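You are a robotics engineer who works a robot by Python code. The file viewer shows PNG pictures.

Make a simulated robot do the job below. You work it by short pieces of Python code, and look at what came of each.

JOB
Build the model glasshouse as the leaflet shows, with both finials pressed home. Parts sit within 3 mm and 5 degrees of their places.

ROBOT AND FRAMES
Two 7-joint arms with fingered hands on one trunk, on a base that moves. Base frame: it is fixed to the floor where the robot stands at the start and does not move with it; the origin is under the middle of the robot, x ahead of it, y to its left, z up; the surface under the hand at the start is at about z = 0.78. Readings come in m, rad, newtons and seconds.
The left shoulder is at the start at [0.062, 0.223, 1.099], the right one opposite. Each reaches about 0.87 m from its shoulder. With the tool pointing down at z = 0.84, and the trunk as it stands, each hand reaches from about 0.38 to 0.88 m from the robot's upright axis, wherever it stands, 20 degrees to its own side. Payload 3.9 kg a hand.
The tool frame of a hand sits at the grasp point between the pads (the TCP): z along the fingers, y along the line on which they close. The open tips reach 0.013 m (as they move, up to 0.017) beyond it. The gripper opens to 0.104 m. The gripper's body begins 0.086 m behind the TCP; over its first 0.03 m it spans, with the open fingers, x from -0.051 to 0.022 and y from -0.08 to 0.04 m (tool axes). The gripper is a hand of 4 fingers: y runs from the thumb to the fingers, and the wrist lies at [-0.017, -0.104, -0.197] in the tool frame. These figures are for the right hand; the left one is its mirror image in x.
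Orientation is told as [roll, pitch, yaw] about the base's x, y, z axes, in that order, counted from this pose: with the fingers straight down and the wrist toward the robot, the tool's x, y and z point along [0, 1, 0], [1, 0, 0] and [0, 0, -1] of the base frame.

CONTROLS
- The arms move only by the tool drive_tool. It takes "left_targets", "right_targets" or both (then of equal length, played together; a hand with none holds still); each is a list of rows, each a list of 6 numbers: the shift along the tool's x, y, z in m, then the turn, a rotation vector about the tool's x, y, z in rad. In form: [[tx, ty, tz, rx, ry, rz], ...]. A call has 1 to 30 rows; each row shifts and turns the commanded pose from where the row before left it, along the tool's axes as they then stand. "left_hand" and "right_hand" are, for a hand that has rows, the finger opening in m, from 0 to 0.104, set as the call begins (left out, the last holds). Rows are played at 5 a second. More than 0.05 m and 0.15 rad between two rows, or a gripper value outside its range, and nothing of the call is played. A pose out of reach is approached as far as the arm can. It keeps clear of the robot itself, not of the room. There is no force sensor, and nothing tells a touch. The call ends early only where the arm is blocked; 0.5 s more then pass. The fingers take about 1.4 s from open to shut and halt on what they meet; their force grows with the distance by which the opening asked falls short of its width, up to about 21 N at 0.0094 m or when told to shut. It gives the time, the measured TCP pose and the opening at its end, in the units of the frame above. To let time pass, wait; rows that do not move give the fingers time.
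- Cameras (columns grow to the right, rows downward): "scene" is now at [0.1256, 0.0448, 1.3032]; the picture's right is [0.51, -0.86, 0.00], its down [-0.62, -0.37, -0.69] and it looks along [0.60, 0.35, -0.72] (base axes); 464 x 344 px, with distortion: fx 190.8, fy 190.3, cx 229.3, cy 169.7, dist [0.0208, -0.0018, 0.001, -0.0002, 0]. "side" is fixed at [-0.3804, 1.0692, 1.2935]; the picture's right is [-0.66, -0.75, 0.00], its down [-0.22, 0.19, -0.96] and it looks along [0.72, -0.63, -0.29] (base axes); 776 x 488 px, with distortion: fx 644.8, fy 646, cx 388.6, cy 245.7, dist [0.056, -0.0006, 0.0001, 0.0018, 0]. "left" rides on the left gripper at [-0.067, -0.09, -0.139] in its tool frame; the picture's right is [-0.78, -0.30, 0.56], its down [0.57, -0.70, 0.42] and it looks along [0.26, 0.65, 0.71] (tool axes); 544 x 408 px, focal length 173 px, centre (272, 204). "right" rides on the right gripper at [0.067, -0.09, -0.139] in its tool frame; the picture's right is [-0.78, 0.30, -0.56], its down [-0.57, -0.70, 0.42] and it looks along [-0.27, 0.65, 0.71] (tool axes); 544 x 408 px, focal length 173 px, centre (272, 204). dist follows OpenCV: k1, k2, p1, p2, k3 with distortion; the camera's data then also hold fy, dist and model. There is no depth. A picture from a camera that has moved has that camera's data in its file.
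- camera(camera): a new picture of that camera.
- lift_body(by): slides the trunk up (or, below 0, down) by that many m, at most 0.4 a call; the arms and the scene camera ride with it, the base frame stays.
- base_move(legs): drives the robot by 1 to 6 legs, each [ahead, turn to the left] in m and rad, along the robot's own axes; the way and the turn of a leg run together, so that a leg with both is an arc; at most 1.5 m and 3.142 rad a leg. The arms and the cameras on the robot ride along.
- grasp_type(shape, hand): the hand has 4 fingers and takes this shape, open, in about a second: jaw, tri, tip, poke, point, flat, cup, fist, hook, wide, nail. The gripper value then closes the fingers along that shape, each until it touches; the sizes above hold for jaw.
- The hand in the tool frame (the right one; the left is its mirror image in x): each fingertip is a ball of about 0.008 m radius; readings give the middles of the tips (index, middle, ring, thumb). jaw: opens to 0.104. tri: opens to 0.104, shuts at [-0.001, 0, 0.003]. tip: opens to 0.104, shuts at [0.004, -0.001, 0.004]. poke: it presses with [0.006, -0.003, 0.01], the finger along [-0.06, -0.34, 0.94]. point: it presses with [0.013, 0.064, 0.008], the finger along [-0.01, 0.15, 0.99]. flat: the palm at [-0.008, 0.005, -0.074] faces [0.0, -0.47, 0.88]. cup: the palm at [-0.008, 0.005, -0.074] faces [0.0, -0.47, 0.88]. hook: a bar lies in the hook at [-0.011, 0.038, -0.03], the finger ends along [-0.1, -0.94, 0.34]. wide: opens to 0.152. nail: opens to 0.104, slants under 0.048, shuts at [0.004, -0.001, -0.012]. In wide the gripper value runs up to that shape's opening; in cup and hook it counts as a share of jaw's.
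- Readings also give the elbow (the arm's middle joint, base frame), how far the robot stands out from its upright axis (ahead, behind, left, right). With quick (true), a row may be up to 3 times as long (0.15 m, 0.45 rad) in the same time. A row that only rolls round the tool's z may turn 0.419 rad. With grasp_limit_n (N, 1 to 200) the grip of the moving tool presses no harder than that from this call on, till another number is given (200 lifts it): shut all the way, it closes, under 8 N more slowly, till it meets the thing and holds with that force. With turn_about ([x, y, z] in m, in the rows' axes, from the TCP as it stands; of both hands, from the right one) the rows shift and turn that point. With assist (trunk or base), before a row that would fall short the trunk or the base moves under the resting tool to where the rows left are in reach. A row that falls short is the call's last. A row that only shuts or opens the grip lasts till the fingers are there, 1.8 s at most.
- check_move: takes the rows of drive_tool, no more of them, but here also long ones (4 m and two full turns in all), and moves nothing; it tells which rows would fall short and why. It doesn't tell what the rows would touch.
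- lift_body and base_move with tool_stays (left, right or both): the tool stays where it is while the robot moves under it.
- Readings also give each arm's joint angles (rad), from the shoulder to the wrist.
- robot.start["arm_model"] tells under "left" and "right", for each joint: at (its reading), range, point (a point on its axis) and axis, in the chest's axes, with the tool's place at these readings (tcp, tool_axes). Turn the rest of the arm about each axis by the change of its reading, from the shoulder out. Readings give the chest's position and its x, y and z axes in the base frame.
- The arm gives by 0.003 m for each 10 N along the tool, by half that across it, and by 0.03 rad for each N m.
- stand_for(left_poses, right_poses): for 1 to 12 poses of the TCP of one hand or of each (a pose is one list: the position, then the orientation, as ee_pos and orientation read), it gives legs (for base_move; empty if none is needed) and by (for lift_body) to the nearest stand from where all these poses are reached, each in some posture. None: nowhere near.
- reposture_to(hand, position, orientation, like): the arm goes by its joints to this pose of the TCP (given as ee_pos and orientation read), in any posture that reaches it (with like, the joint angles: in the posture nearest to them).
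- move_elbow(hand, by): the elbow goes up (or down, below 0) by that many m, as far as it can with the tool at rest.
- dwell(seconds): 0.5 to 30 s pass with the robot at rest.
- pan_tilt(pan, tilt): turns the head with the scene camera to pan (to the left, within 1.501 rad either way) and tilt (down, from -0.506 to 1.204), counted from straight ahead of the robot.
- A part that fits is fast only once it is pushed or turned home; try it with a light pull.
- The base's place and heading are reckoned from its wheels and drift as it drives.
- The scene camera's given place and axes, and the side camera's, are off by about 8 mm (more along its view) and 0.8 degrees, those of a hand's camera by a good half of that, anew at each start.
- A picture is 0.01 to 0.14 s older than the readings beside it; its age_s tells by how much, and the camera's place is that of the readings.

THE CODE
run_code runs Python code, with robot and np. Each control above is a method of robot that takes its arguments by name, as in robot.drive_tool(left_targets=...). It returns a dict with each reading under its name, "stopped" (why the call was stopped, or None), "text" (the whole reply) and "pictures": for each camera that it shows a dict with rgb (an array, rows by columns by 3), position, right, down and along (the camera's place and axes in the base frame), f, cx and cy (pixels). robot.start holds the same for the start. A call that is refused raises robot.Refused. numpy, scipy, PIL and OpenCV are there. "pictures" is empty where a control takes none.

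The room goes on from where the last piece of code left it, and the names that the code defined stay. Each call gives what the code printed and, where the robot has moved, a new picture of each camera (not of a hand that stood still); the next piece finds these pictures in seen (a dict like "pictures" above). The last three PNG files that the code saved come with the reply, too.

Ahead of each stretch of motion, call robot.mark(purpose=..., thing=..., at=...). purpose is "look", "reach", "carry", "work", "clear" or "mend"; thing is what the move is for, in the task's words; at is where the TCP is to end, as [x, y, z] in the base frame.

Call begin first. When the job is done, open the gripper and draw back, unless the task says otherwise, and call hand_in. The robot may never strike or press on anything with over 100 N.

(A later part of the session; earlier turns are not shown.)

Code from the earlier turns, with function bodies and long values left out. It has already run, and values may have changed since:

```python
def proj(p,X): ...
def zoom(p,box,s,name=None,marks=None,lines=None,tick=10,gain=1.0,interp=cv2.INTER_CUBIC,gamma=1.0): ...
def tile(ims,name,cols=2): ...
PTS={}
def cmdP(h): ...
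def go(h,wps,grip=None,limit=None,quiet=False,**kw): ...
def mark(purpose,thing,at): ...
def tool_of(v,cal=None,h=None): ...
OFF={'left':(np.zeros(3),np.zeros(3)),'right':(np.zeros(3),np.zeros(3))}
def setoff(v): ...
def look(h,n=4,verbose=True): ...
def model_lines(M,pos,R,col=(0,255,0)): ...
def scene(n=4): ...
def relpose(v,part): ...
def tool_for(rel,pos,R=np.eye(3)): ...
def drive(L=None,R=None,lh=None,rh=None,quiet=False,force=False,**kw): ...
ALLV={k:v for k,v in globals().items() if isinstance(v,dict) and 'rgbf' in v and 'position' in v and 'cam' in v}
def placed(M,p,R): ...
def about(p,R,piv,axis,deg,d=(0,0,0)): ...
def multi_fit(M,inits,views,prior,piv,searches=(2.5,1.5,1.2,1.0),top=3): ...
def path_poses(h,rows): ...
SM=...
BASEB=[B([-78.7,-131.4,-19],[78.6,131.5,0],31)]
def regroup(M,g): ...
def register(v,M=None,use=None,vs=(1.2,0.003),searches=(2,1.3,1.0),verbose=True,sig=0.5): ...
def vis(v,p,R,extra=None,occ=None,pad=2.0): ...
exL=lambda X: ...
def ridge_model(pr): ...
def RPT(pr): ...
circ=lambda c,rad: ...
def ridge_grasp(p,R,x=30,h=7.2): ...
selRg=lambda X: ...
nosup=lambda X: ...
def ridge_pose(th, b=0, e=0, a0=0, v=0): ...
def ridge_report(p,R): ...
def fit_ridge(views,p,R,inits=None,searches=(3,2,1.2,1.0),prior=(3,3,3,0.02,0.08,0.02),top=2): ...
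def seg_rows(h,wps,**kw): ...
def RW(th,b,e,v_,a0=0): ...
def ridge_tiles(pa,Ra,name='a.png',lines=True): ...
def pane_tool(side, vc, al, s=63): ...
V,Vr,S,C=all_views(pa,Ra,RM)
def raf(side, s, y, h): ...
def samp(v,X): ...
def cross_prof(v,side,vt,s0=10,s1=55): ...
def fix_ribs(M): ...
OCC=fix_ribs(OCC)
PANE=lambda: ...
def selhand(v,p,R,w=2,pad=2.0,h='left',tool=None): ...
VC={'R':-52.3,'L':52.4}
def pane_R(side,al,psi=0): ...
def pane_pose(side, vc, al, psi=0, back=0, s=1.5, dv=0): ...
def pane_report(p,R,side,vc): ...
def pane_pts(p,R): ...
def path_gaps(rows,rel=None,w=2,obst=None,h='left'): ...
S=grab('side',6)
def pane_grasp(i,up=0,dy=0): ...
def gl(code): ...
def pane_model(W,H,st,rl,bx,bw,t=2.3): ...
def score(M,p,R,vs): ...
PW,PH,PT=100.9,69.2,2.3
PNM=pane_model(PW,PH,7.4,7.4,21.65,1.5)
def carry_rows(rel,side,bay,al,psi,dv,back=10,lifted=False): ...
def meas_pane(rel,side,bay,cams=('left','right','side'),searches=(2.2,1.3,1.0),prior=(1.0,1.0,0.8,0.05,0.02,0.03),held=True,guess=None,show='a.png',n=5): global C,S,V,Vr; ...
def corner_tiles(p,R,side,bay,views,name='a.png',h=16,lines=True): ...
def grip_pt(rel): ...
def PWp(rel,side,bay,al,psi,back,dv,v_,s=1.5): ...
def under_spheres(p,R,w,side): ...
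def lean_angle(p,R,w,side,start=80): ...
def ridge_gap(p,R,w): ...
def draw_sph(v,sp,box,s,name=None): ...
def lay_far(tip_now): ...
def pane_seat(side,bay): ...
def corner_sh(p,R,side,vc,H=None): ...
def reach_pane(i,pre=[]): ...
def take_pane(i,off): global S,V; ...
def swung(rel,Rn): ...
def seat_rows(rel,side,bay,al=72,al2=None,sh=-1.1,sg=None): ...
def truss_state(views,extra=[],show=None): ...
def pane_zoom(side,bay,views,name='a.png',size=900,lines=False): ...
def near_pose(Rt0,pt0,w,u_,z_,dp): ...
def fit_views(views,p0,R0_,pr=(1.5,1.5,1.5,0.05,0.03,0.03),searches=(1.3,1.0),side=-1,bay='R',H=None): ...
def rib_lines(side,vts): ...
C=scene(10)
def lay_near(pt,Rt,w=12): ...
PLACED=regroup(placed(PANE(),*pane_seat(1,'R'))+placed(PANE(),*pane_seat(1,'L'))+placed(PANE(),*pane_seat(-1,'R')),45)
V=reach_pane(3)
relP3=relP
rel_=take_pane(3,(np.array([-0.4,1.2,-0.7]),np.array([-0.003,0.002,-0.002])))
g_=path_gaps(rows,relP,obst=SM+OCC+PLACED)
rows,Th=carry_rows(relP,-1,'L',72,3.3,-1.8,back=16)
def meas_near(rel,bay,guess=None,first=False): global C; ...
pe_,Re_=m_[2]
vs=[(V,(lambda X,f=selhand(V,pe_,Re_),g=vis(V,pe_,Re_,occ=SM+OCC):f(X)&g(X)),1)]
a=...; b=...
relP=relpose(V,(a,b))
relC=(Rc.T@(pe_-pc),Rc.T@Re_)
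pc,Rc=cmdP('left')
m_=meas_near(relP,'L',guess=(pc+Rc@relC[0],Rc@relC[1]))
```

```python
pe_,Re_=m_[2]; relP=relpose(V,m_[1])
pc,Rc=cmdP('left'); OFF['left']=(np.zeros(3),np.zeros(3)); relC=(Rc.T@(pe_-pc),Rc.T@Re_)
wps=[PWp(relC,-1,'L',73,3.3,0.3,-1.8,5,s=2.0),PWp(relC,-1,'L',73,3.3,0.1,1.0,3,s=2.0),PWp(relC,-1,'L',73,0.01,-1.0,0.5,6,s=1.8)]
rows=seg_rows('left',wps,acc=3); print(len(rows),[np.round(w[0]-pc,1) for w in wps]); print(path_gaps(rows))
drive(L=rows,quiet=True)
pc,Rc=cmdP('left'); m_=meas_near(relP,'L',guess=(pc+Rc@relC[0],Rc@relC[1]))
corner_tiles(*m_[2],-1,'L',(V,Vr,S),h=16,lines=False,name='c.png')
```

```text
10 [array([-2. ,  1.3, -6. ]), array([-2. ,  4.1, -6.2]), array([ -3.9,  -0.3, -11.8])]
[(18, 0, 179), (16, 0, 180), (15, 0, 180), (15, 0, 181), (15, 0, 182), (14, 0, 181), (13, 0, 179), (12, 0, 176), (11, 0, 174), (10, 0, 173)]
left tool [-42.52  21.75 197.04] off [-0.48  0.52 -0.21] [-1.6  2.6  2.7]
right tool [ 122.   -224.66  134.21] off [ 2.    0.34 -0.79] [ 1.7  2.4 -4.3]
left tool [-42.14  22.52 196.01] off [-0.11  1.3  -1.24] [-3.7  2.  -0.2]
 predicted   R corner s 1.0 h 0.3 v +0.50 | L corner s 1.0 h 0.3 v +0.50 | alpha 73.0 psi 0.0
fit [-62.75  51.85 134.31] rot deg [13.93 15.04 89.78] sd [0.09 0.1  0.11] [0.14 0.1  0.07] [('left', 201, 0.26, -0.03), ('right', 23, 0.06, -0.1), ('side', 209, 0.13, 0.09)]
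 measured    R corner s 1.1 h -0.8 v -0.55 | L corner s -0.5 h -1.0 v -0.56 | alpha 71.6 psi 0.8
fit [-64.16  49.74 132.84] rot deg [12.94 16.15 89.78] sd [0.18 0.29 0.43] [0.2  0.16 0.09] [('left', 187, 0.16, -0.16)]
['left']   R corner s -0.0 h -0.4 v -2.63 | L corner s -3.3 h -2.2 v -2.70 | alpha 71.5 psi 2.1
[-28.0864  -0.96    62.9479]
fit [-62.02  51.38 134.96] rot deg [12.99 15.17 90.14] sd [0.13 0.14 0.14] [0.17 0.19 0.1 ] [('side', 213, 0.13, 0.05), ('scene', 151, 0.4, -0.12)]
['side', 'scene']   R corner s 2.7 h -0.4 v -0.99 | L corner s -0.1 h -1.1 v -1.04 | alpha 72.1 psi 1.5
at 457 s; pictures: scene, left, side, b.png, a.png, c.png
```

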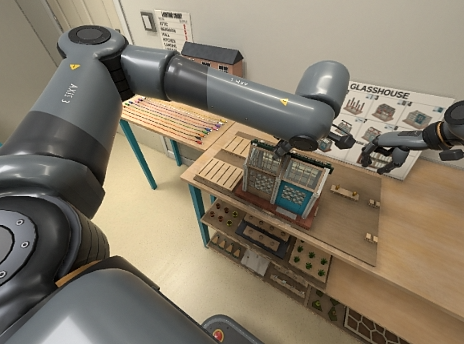

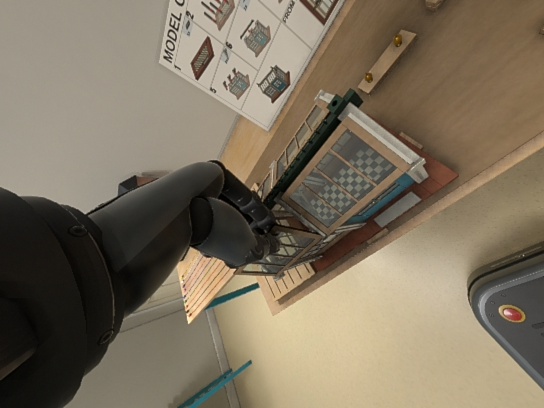

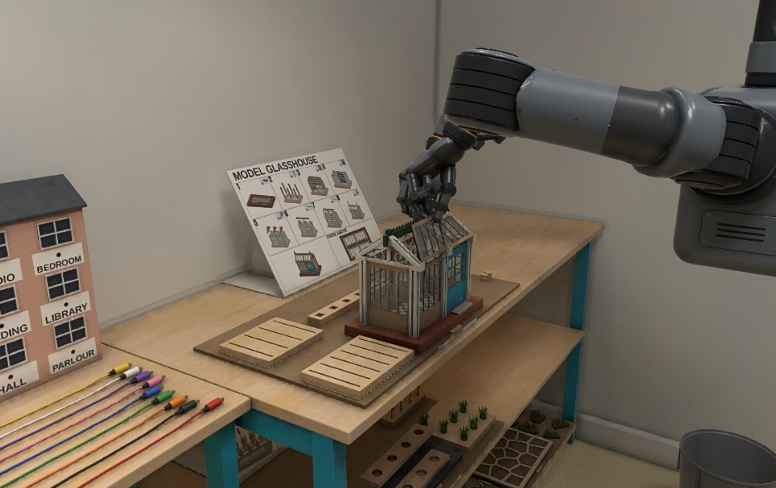

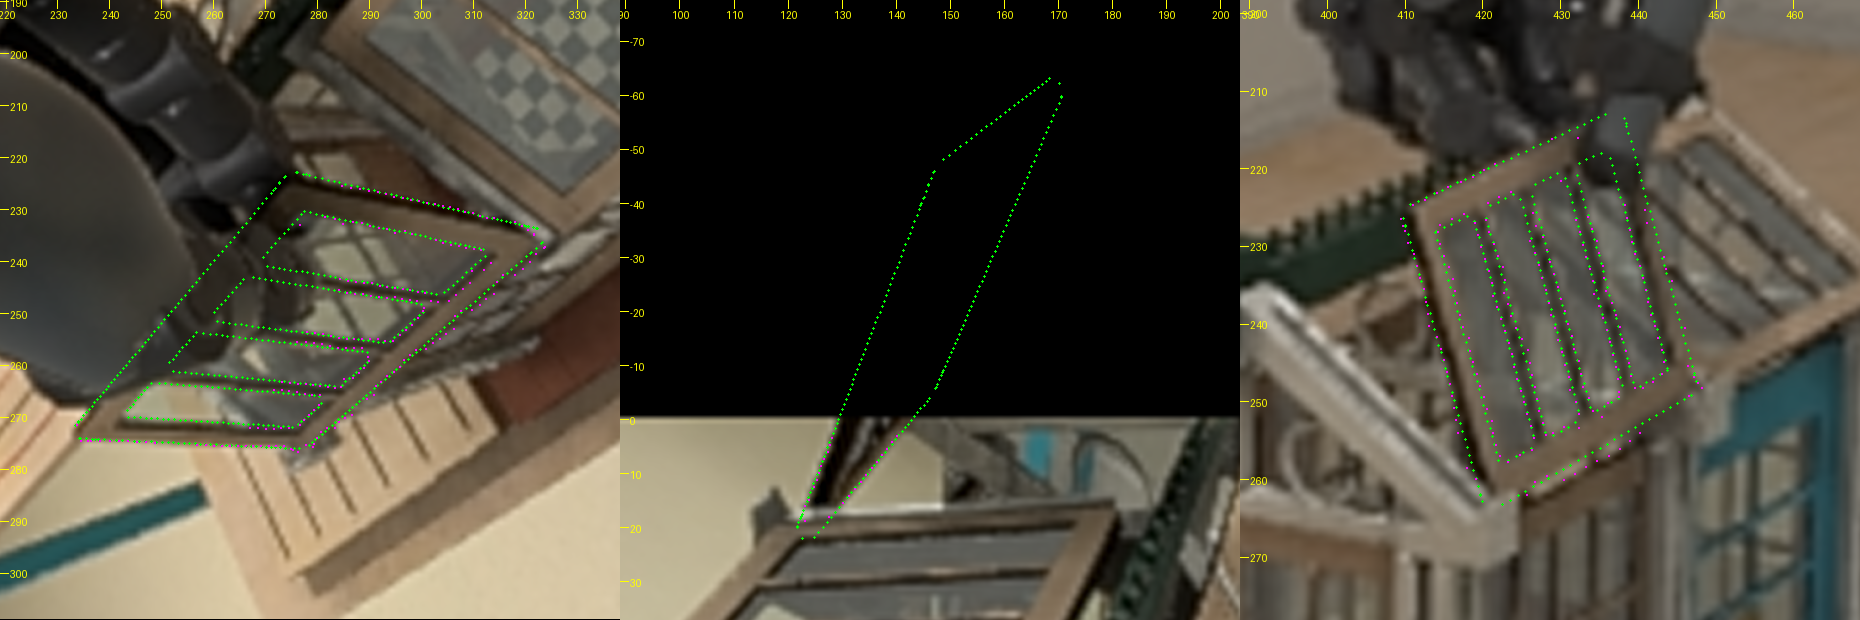

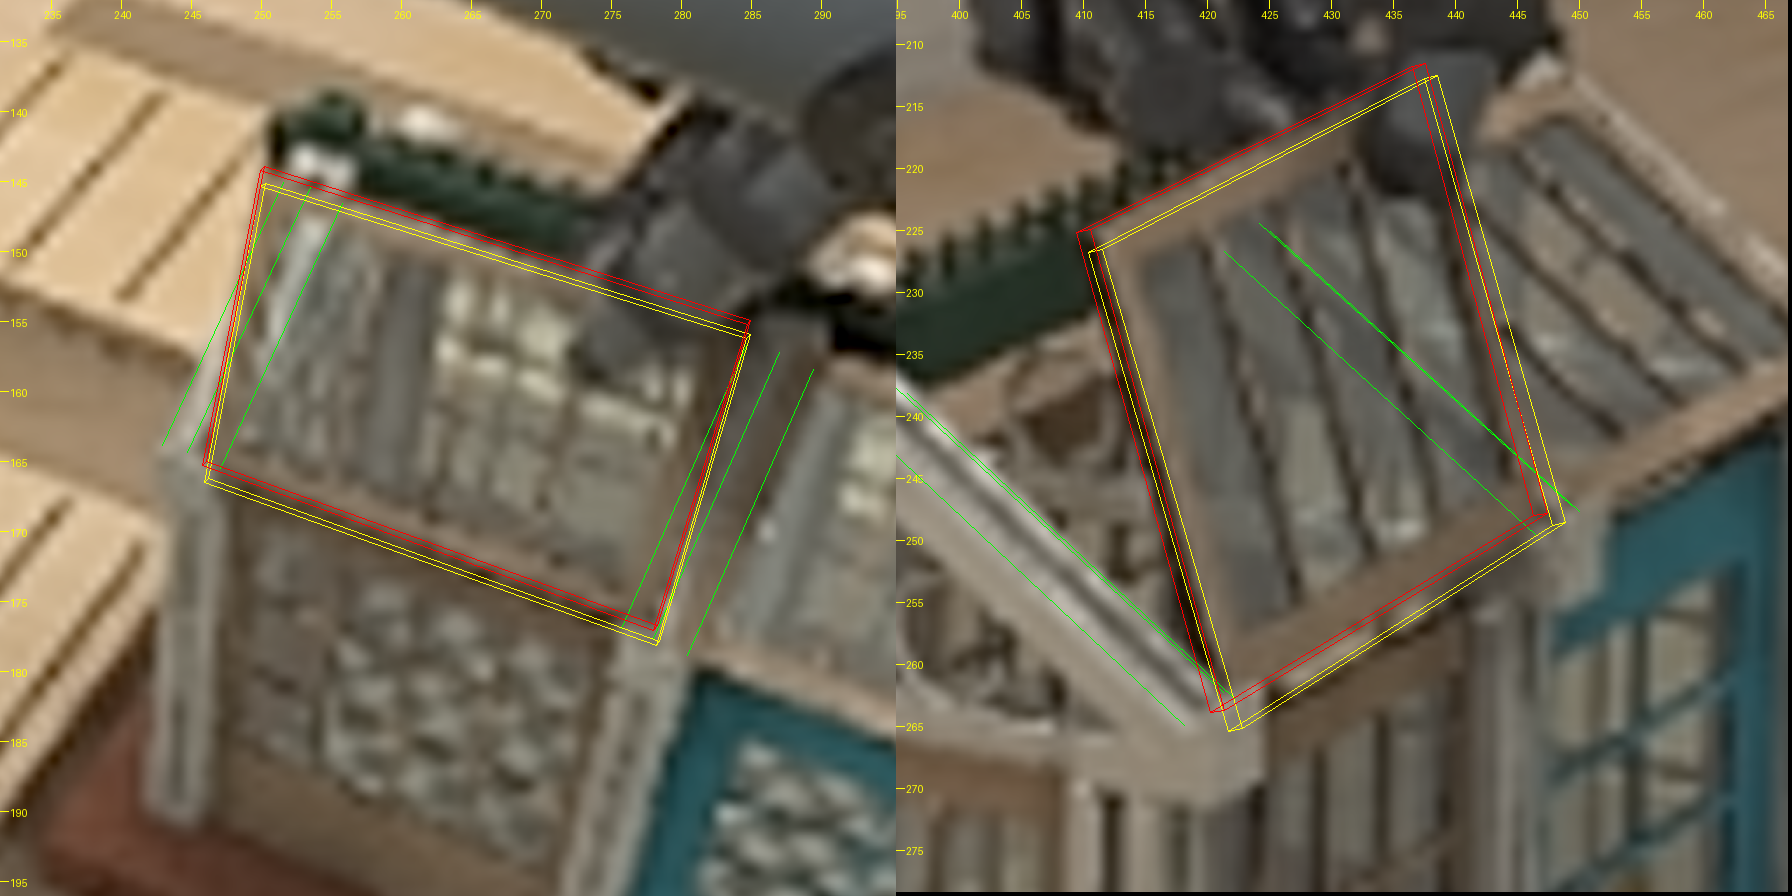

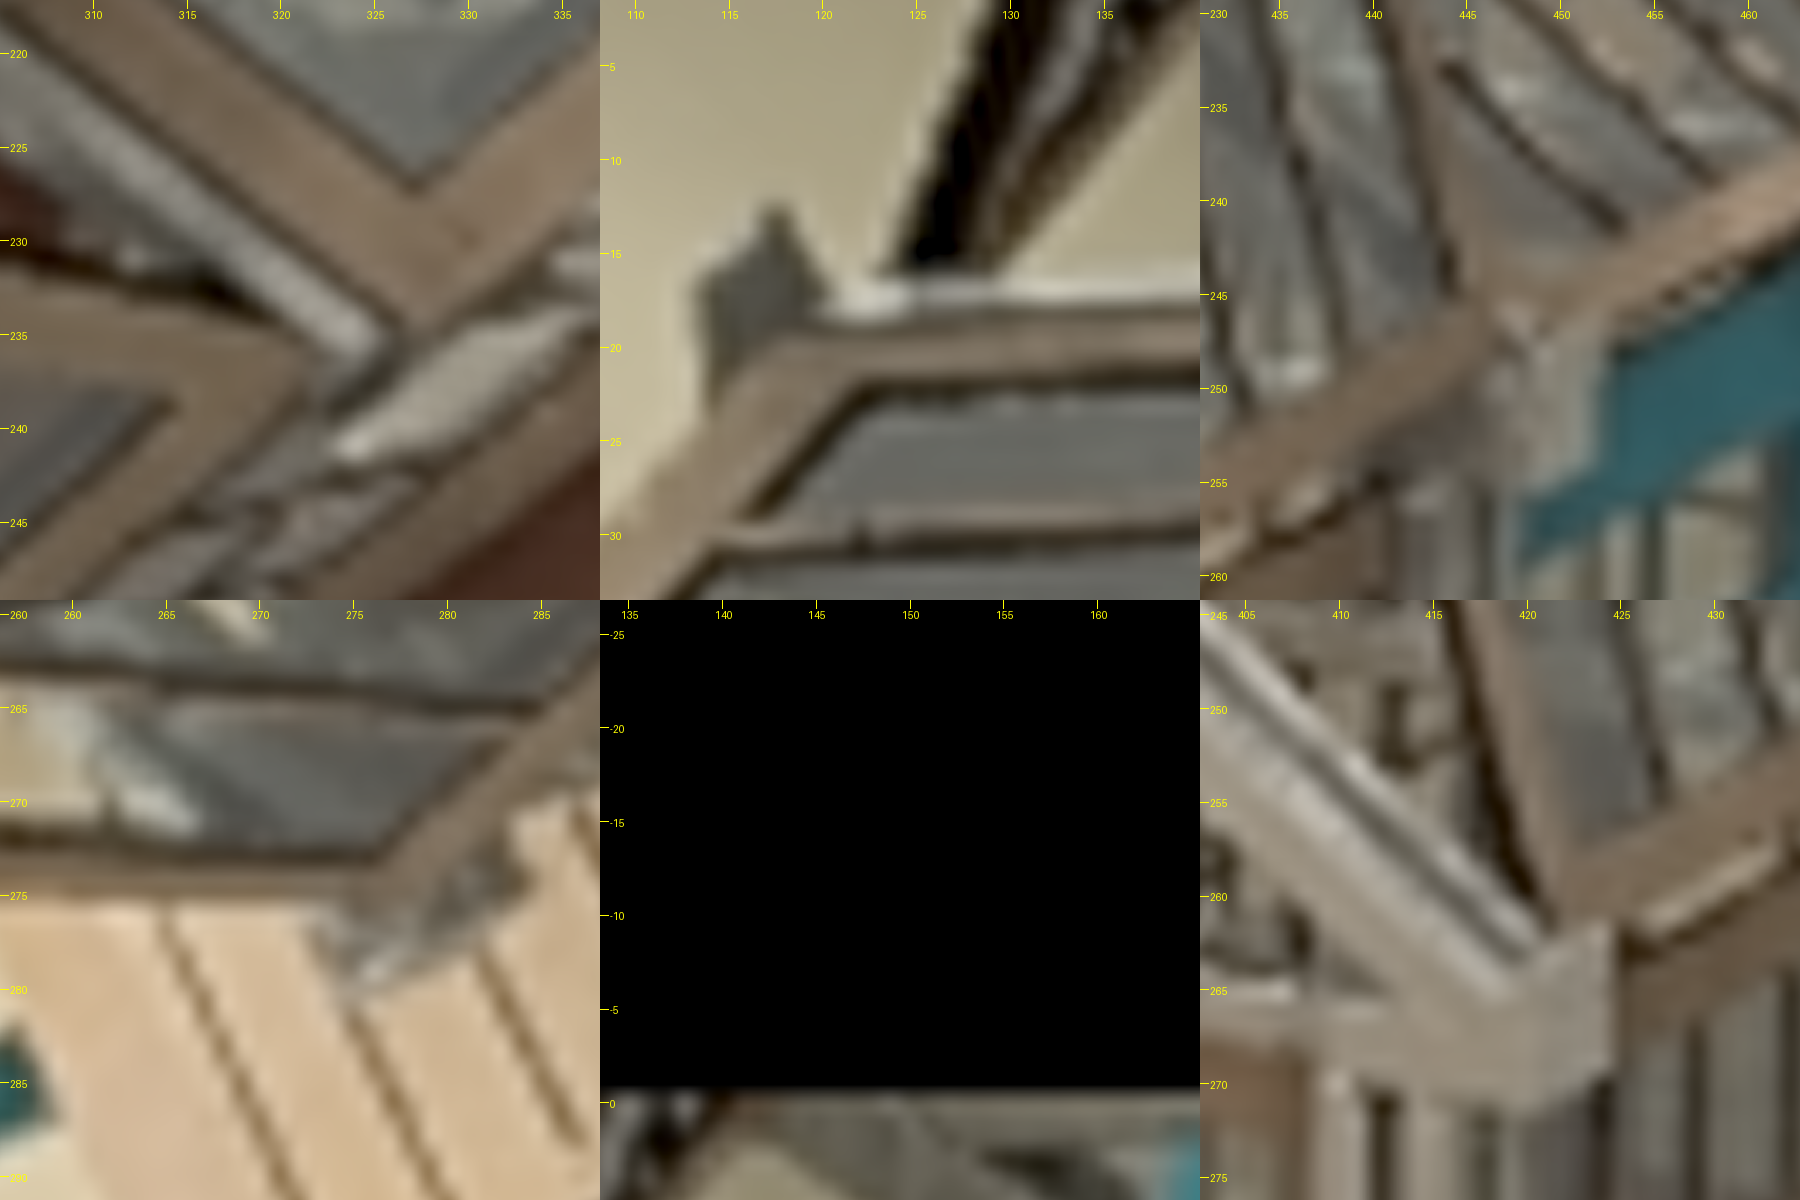

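```python
pe_,Re_=m_[2]; cL=pe_+Re_@[PW/2,0,0]; nrm=raf(-1,0,0,1)-raf(-1,0,0,0)
for dg in (-1.5,1.5):
    a,b=about(pe_,Re_,cL,nrm,dg); print(dg,end=''); pane_report(a,b,-1,VC['L'])
dg=min((-1.5,1.5),key=lambda d_:abs((about(pe_,Re_,cL,nrm,d_)[1][:,2])[1]))
pc,Rc=cmdP('left'); tgt=about(pc,Rc,cL,nrm,dg,d=(0,0.4,-0.2)); print(np.round(tgt[0]-pc,2))
go('left',[tgt],vmax=3,acc=3,quiet=True)
m_=meas_near(relP,'L',guess=about(pe_,Re_,cL,nrm,dg))
corner_tiles(*m_[2],-1,'L',(V,Vr,S),h=16,lines=False,name='b.png')
```

```text
-1.5   R corner s 0.1 h -0.4 v -1.03 | L corner s -0.1 h -1.1 v -1.04 | alpha 72.1 psi 0.3
1.5   R corner s 5.4 h -0.4 v -0.88 | L corner s -0.1 h -1.1 v -1.04 | alpha 72.1 psi 2.7
[-1.77 -0.95 -1.37]
left tool [-45.38  21.07 196.36] off [-1.57  0.79  0.48] [-1.1  5.4  2. ]
right tool [ 121.95 -224.7   134.02] off [ 1.95  0.3  -0.98] [ 2.2  2.  -4.3]
left tool [-44.63  21.77 195.54] off [-0.83  1.49 -0.34] [-2.7  6.7 -0.7]
 predicted   R corner s 0.1 h -0.4 v -1.03 | L corner s -0.1 h -1.1 v -1.04 | alpha 72.1 psi 0.3
fit [-64.06  51.73 134.33] rot deg [13.8  14.48 88.49] sd [0.08 0.09 0.09] [0.13 0.1  0.07] [('left', 183, 0.17, -0.05), ('right', 16, 0.12, -0.09), ('side', 216, 0.15, 0.08)]
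 measured    R corner s -0.9 h 0.6 v -0.67 | L corner s -0.6 h -0.8 v -0.68 | alpha 72.0 psi 0.3
fit [-65.5   50.13 132.68] rot deg [13.3  14.67 88.33] sd [0.22 0.3  0.52] [0.26 0.25 0.09] [('left', 177, 0.17, -0.13)]
['left']   R corner s -2.9 h 0.4 v -2.26 | L corner s -2.8 h -1.8 v -2.28 | alpha 72.1 psi 0.7
[-27.6108  -1.3063  62.9613]
fit [-64.13  52.41 134.52] rot deg [13.64 14.22 88.68] sd [0.12 0.14 0.15] [0.18 0.19 0.1 ] [('side', 218, 0.13, 0.07), ('scene', 148, 0.32, -0.13)]
['side', 'scene']   R corner s -0.8 h 0.6 v +0.01 | L corner s -0.6 h -0.5 v +0.00 | alpha 72.2 psi 0.3
at 458 s; pictures: scene, side, a.png, b.png
```

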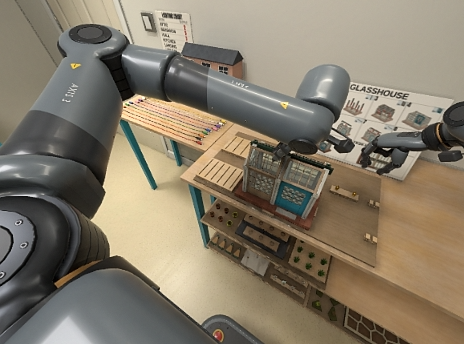

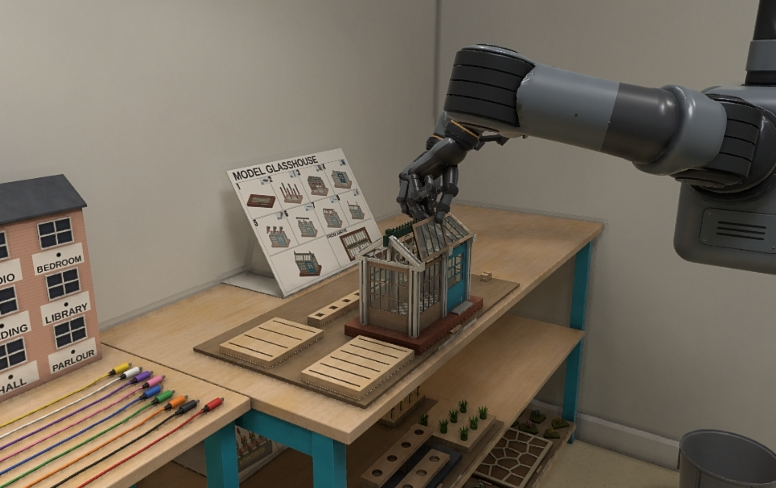

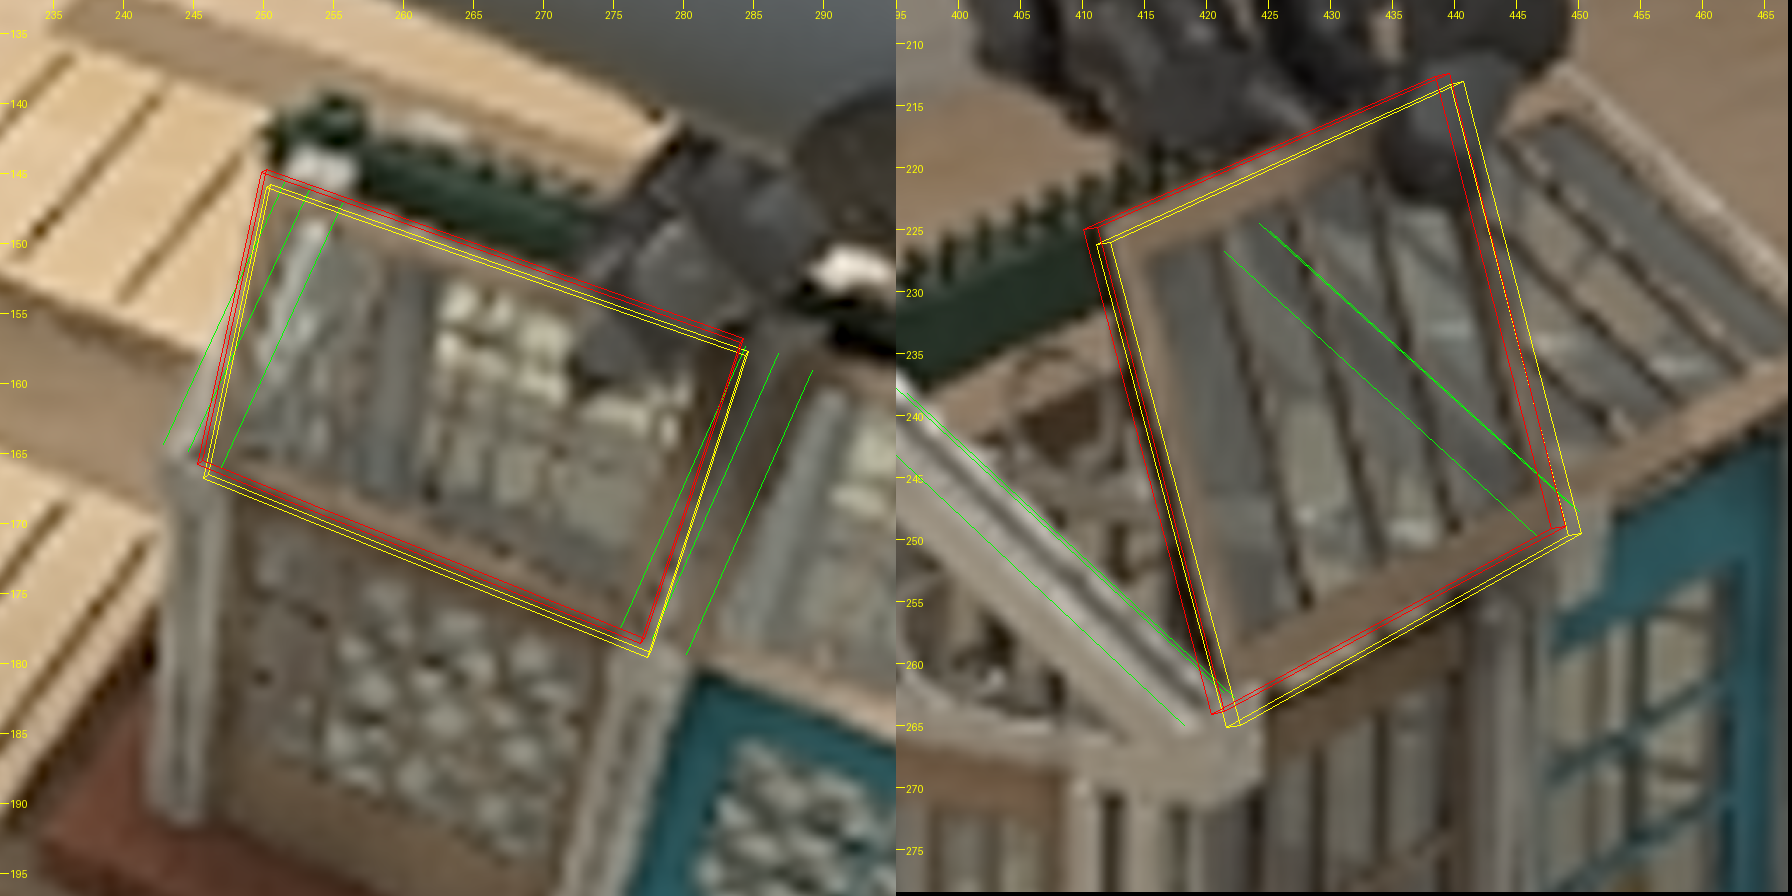

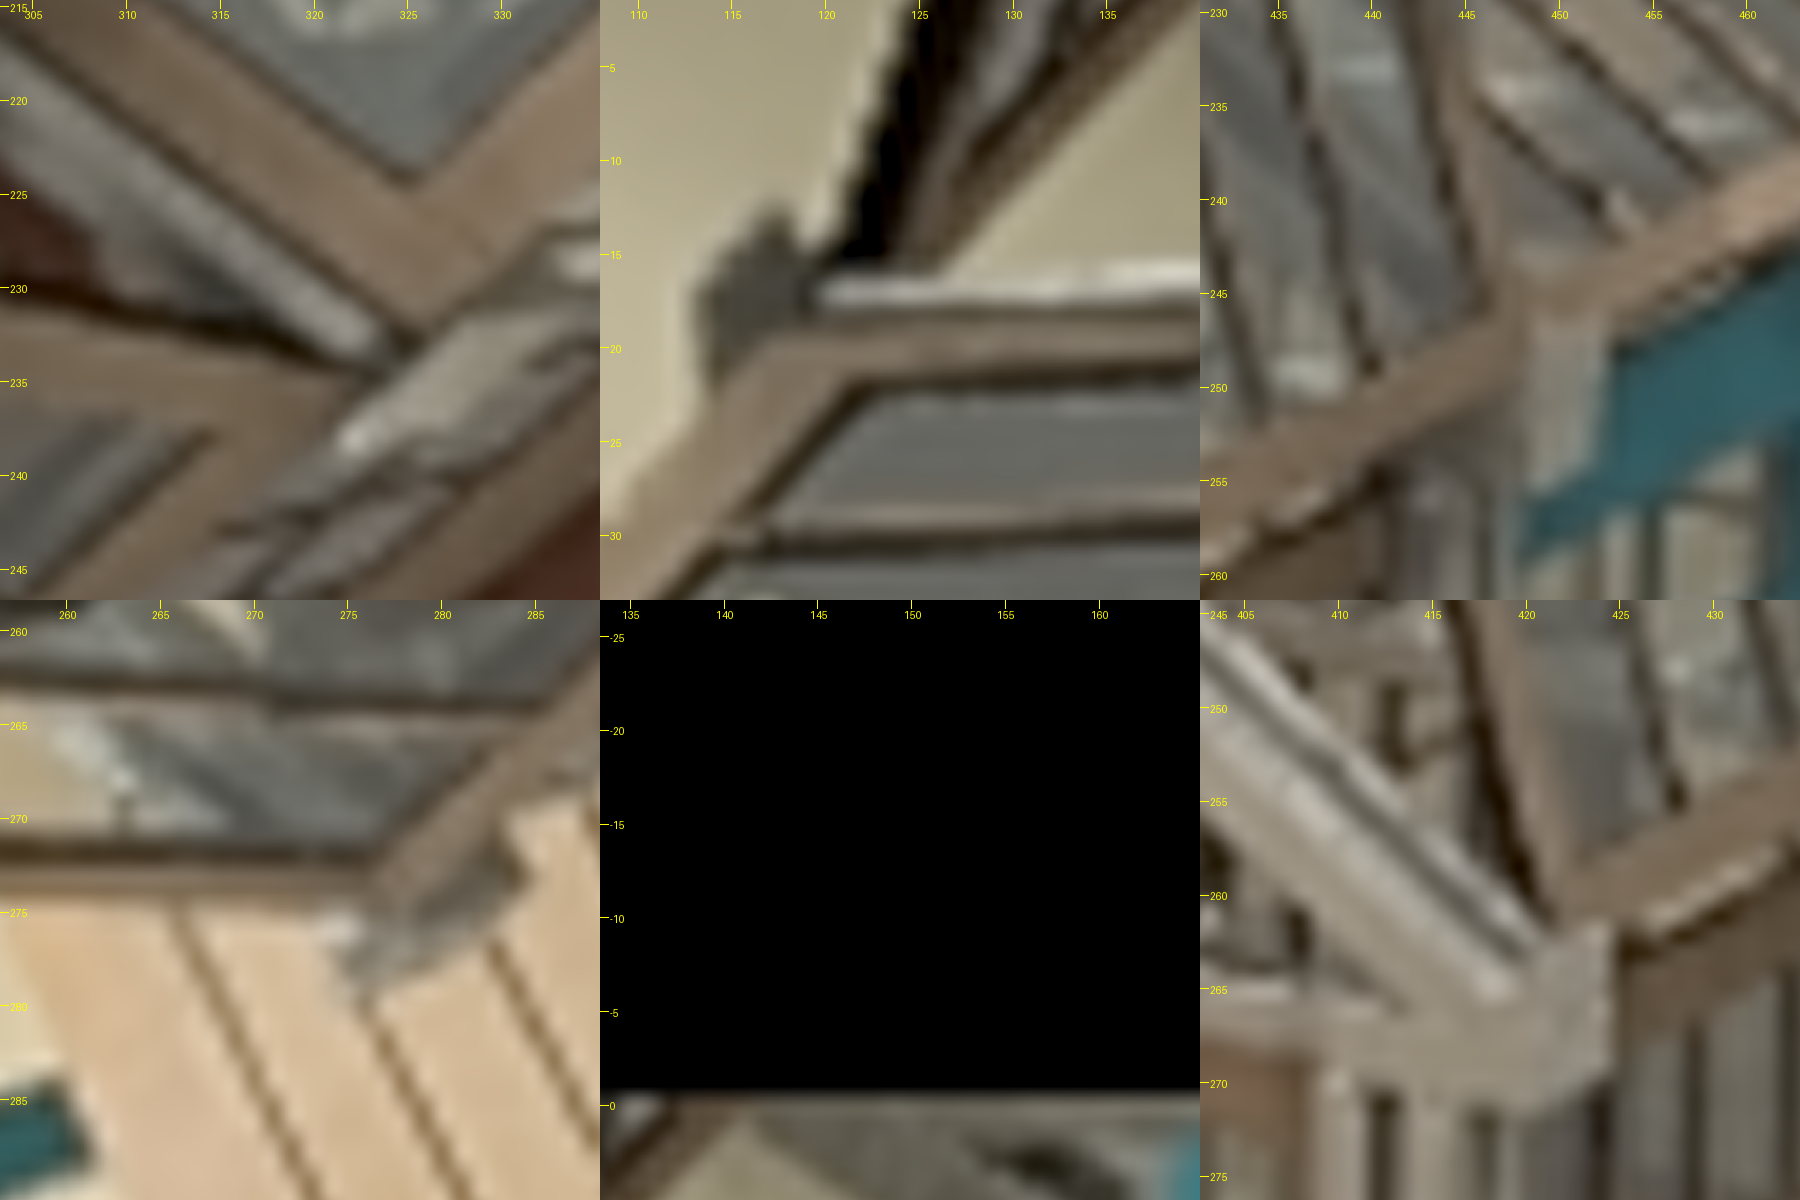

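```python
setoff(V); pt_,Rt_=tool_of(V)
rows=lay_near(pt_,Rt_)
off_=pt_-cmdP('left')[0]; assert min(ridge_gap(a+off_,b,12) for a,b in path_poses('left',rows))>3.5
mark('clear','roof pane',path_poses('left',rows)[-1][0])
drive(L=rows,lh=12,quiet=True)
p_,R_=meas_pane(relP,-1,'L',guess=pane_seat(-1,'L'),held=False,cams=('left','right','side','scene'),prior=(1.5,1.5,1.5,0.03,0.03,0.03),show=None)
print(corner_sh(p_,R_,-1,VC['L']))
pane_zoom(-1,'L',(V,S),size=900)
zoom(Vr,(105,-1,215,45),16,'b.png',gamma=0.85,tick=5)
```

```text
left tool [-44.63  21.77 195.54] off [-0.83  1.49 -0.34] [-2.7  6.7 -0.7]
[(66.25, 8.1), (65.75, 7.9), (64.5, 7.6), (63.25, 7.5), (61.5, 7.7), (59.5, 8.2), (57.25, 7.9), (56.0, 7.0), (54.5, 6.1), (52.25, 5.6), (33.5, 5.8), (33.5, 7.3), (33.5, 11.9), (33.5, 21.3), (33.5, 32.3), (33.5, 39.1), (33.5, 41.4)]
left tool [-29.13  20.64 240.04] off [-2.12  0.36 -0.21] [-6.  -0.4 -3.2]
right tool [ 122.   -224.54  134.27] off [ 2.    0.46 -0.73] [ 1.9  2.3 -3.8]
left tool [-29.55  21.02 239.48] off [-2.54  0.74 -0.77] [-7.  -2.9 -3.9]
 predicted   R corner s 0.2 h 1.2 v +0.00 | L corner s 0.2 h 1.2 v -0.00 | alpha 33.5 psi 0.0
fit [-65.61  53.29 135.  ] rot deg [43.26 43.08 82.97] sd [0.05 0.06 0.07] [0.07 0.12 0.07] [('left', 327, 0.17, -0.23), ('right', 22, 0.24, 0.1), ('side', 221, 0.22, 0.1), ('scene', 180, 0.31, 0.01)]
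 measured    R corner s -1.5 h 0.7 v +0.89 | L corner s -1.9 h 1.8 v +0.89 | alpha 34.7 psi 0.2
bR(s-1.5 h0.7 v+0.9) bL(s-1.9 h1.8 v+0.9) tR(s67.7 h2.2 v+1.1) tL(s67.3 h3.3 v+1.1)
at 463 s; pictures: scene, left, side, a.png, b.png
```

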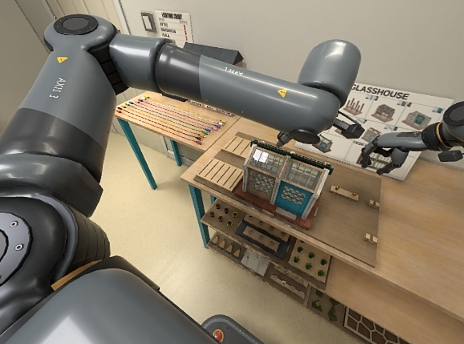

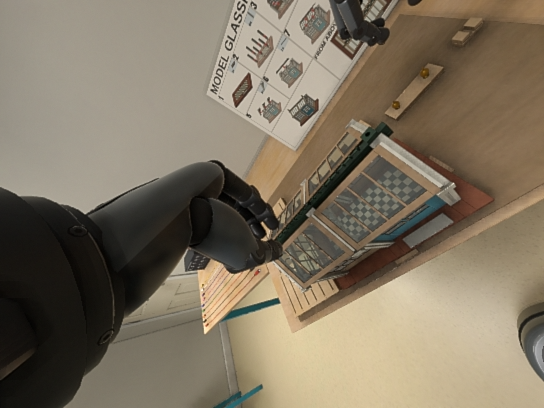

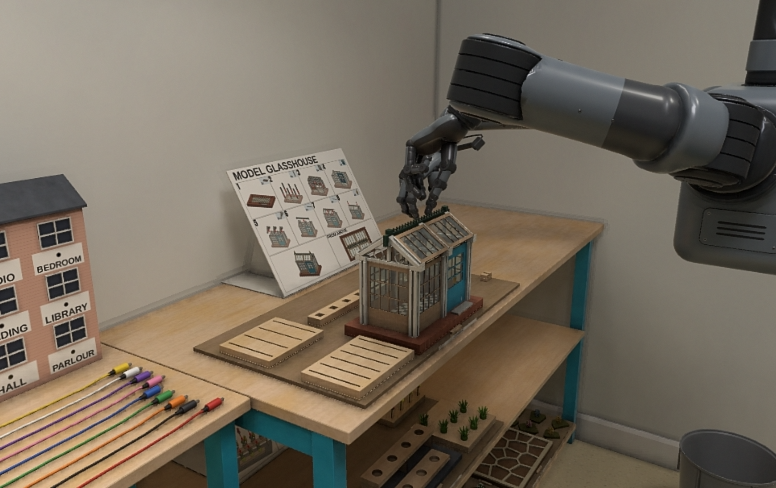

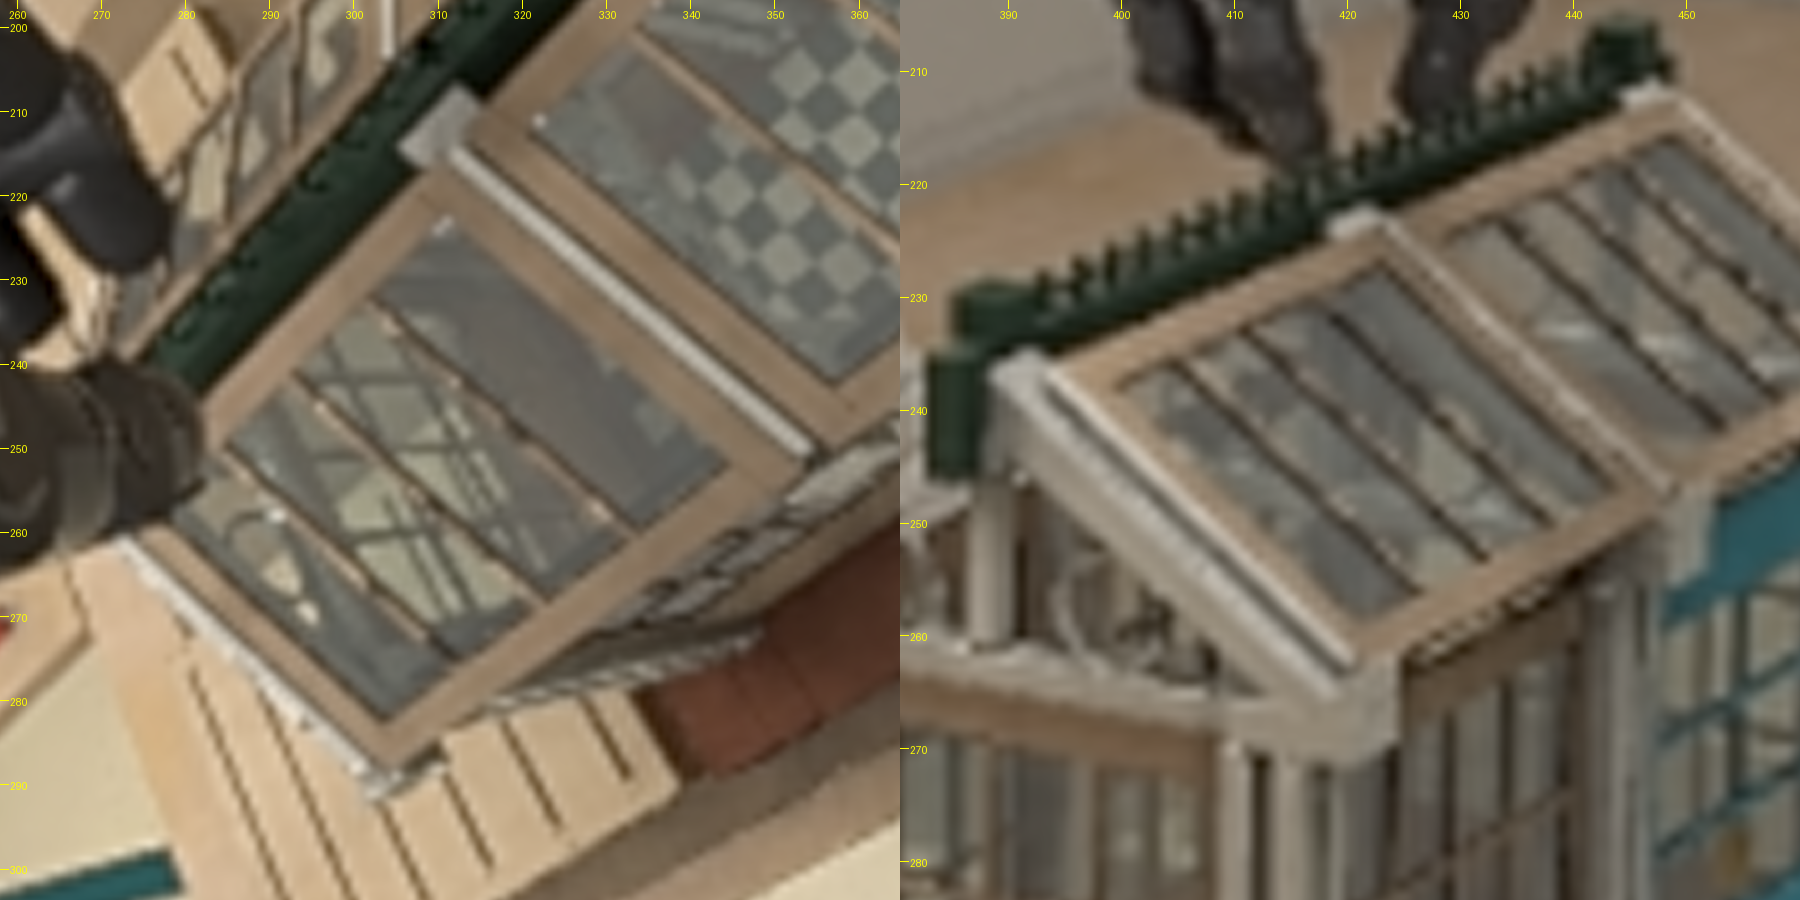

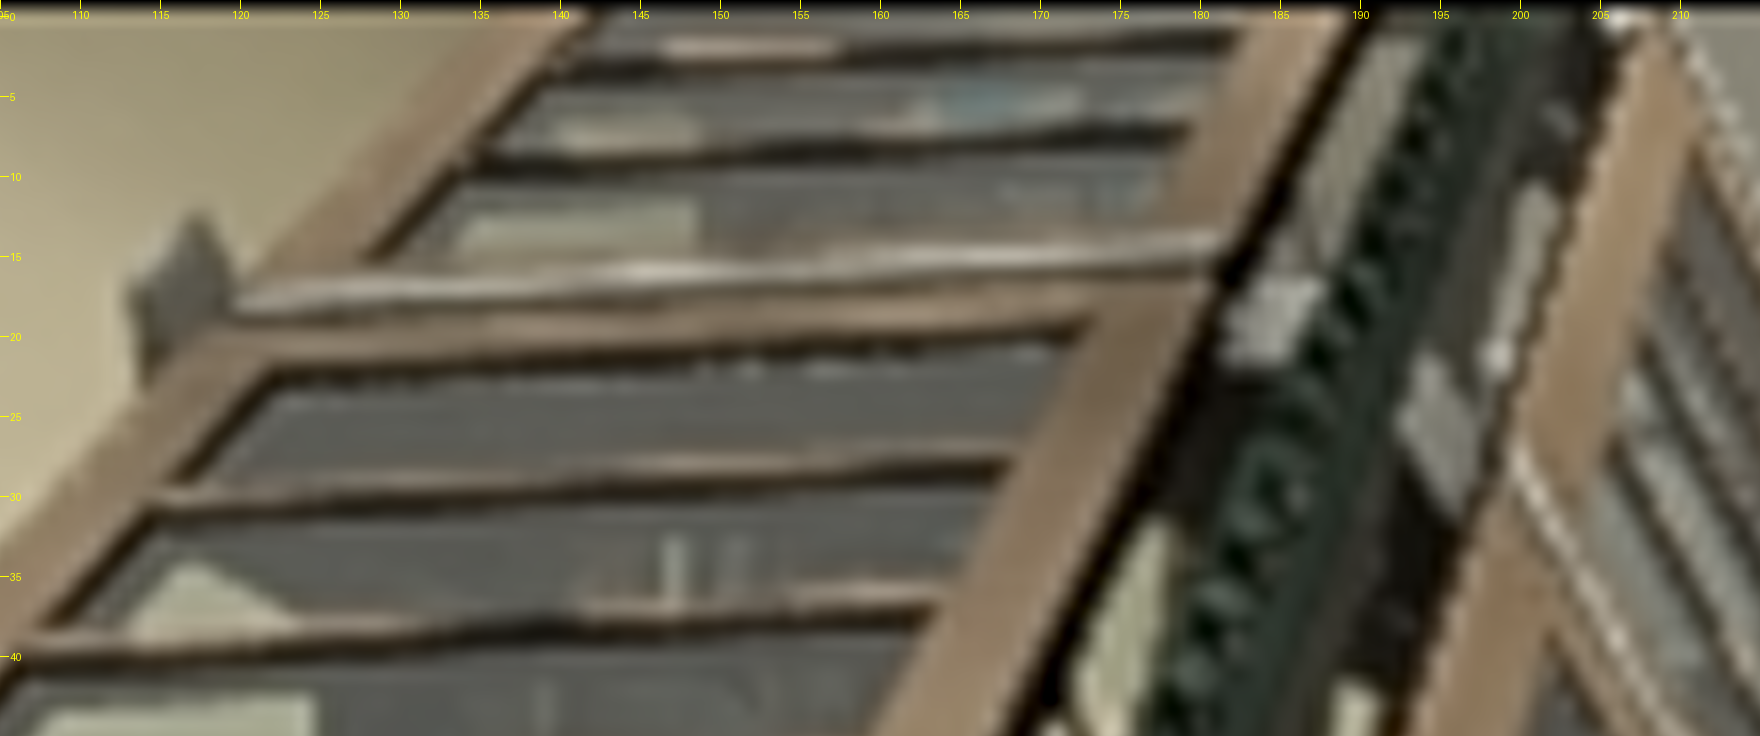

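```python
PLACED=regroup(sum([placed(PANE(),*pane_seat(s_,b_)) for s_ in(1,-1) for b_ in 'RL'],[]),45)
ALLV['VP8']=V; ALLV['VR25']=Vr; ALLV['SP8']=S; ALLV['CP8']=C
Vr=look('right',12,verbose=False); register(Vr,SM+BASEB+OCC+PLACED,verbose=False); ALLV['VR26']=Vr
zoom(Vr,(205,215,255,290),16,'a.png',gamma=0.8,tick=5)
zoom(Vr,(300,130,450,370),6,'b.png',gamma=1.0)
print([k for k in PTS if 'leaf' in k.lower() or k.startswith('L')][:20])
```

```text
right tool [ 122.01 -224.53  134.27] off [ 2.01  0.47 -0.73] [ 1.8  2.4 -3.7]
[]
at 463 s; pictures: a.png, b.png
```

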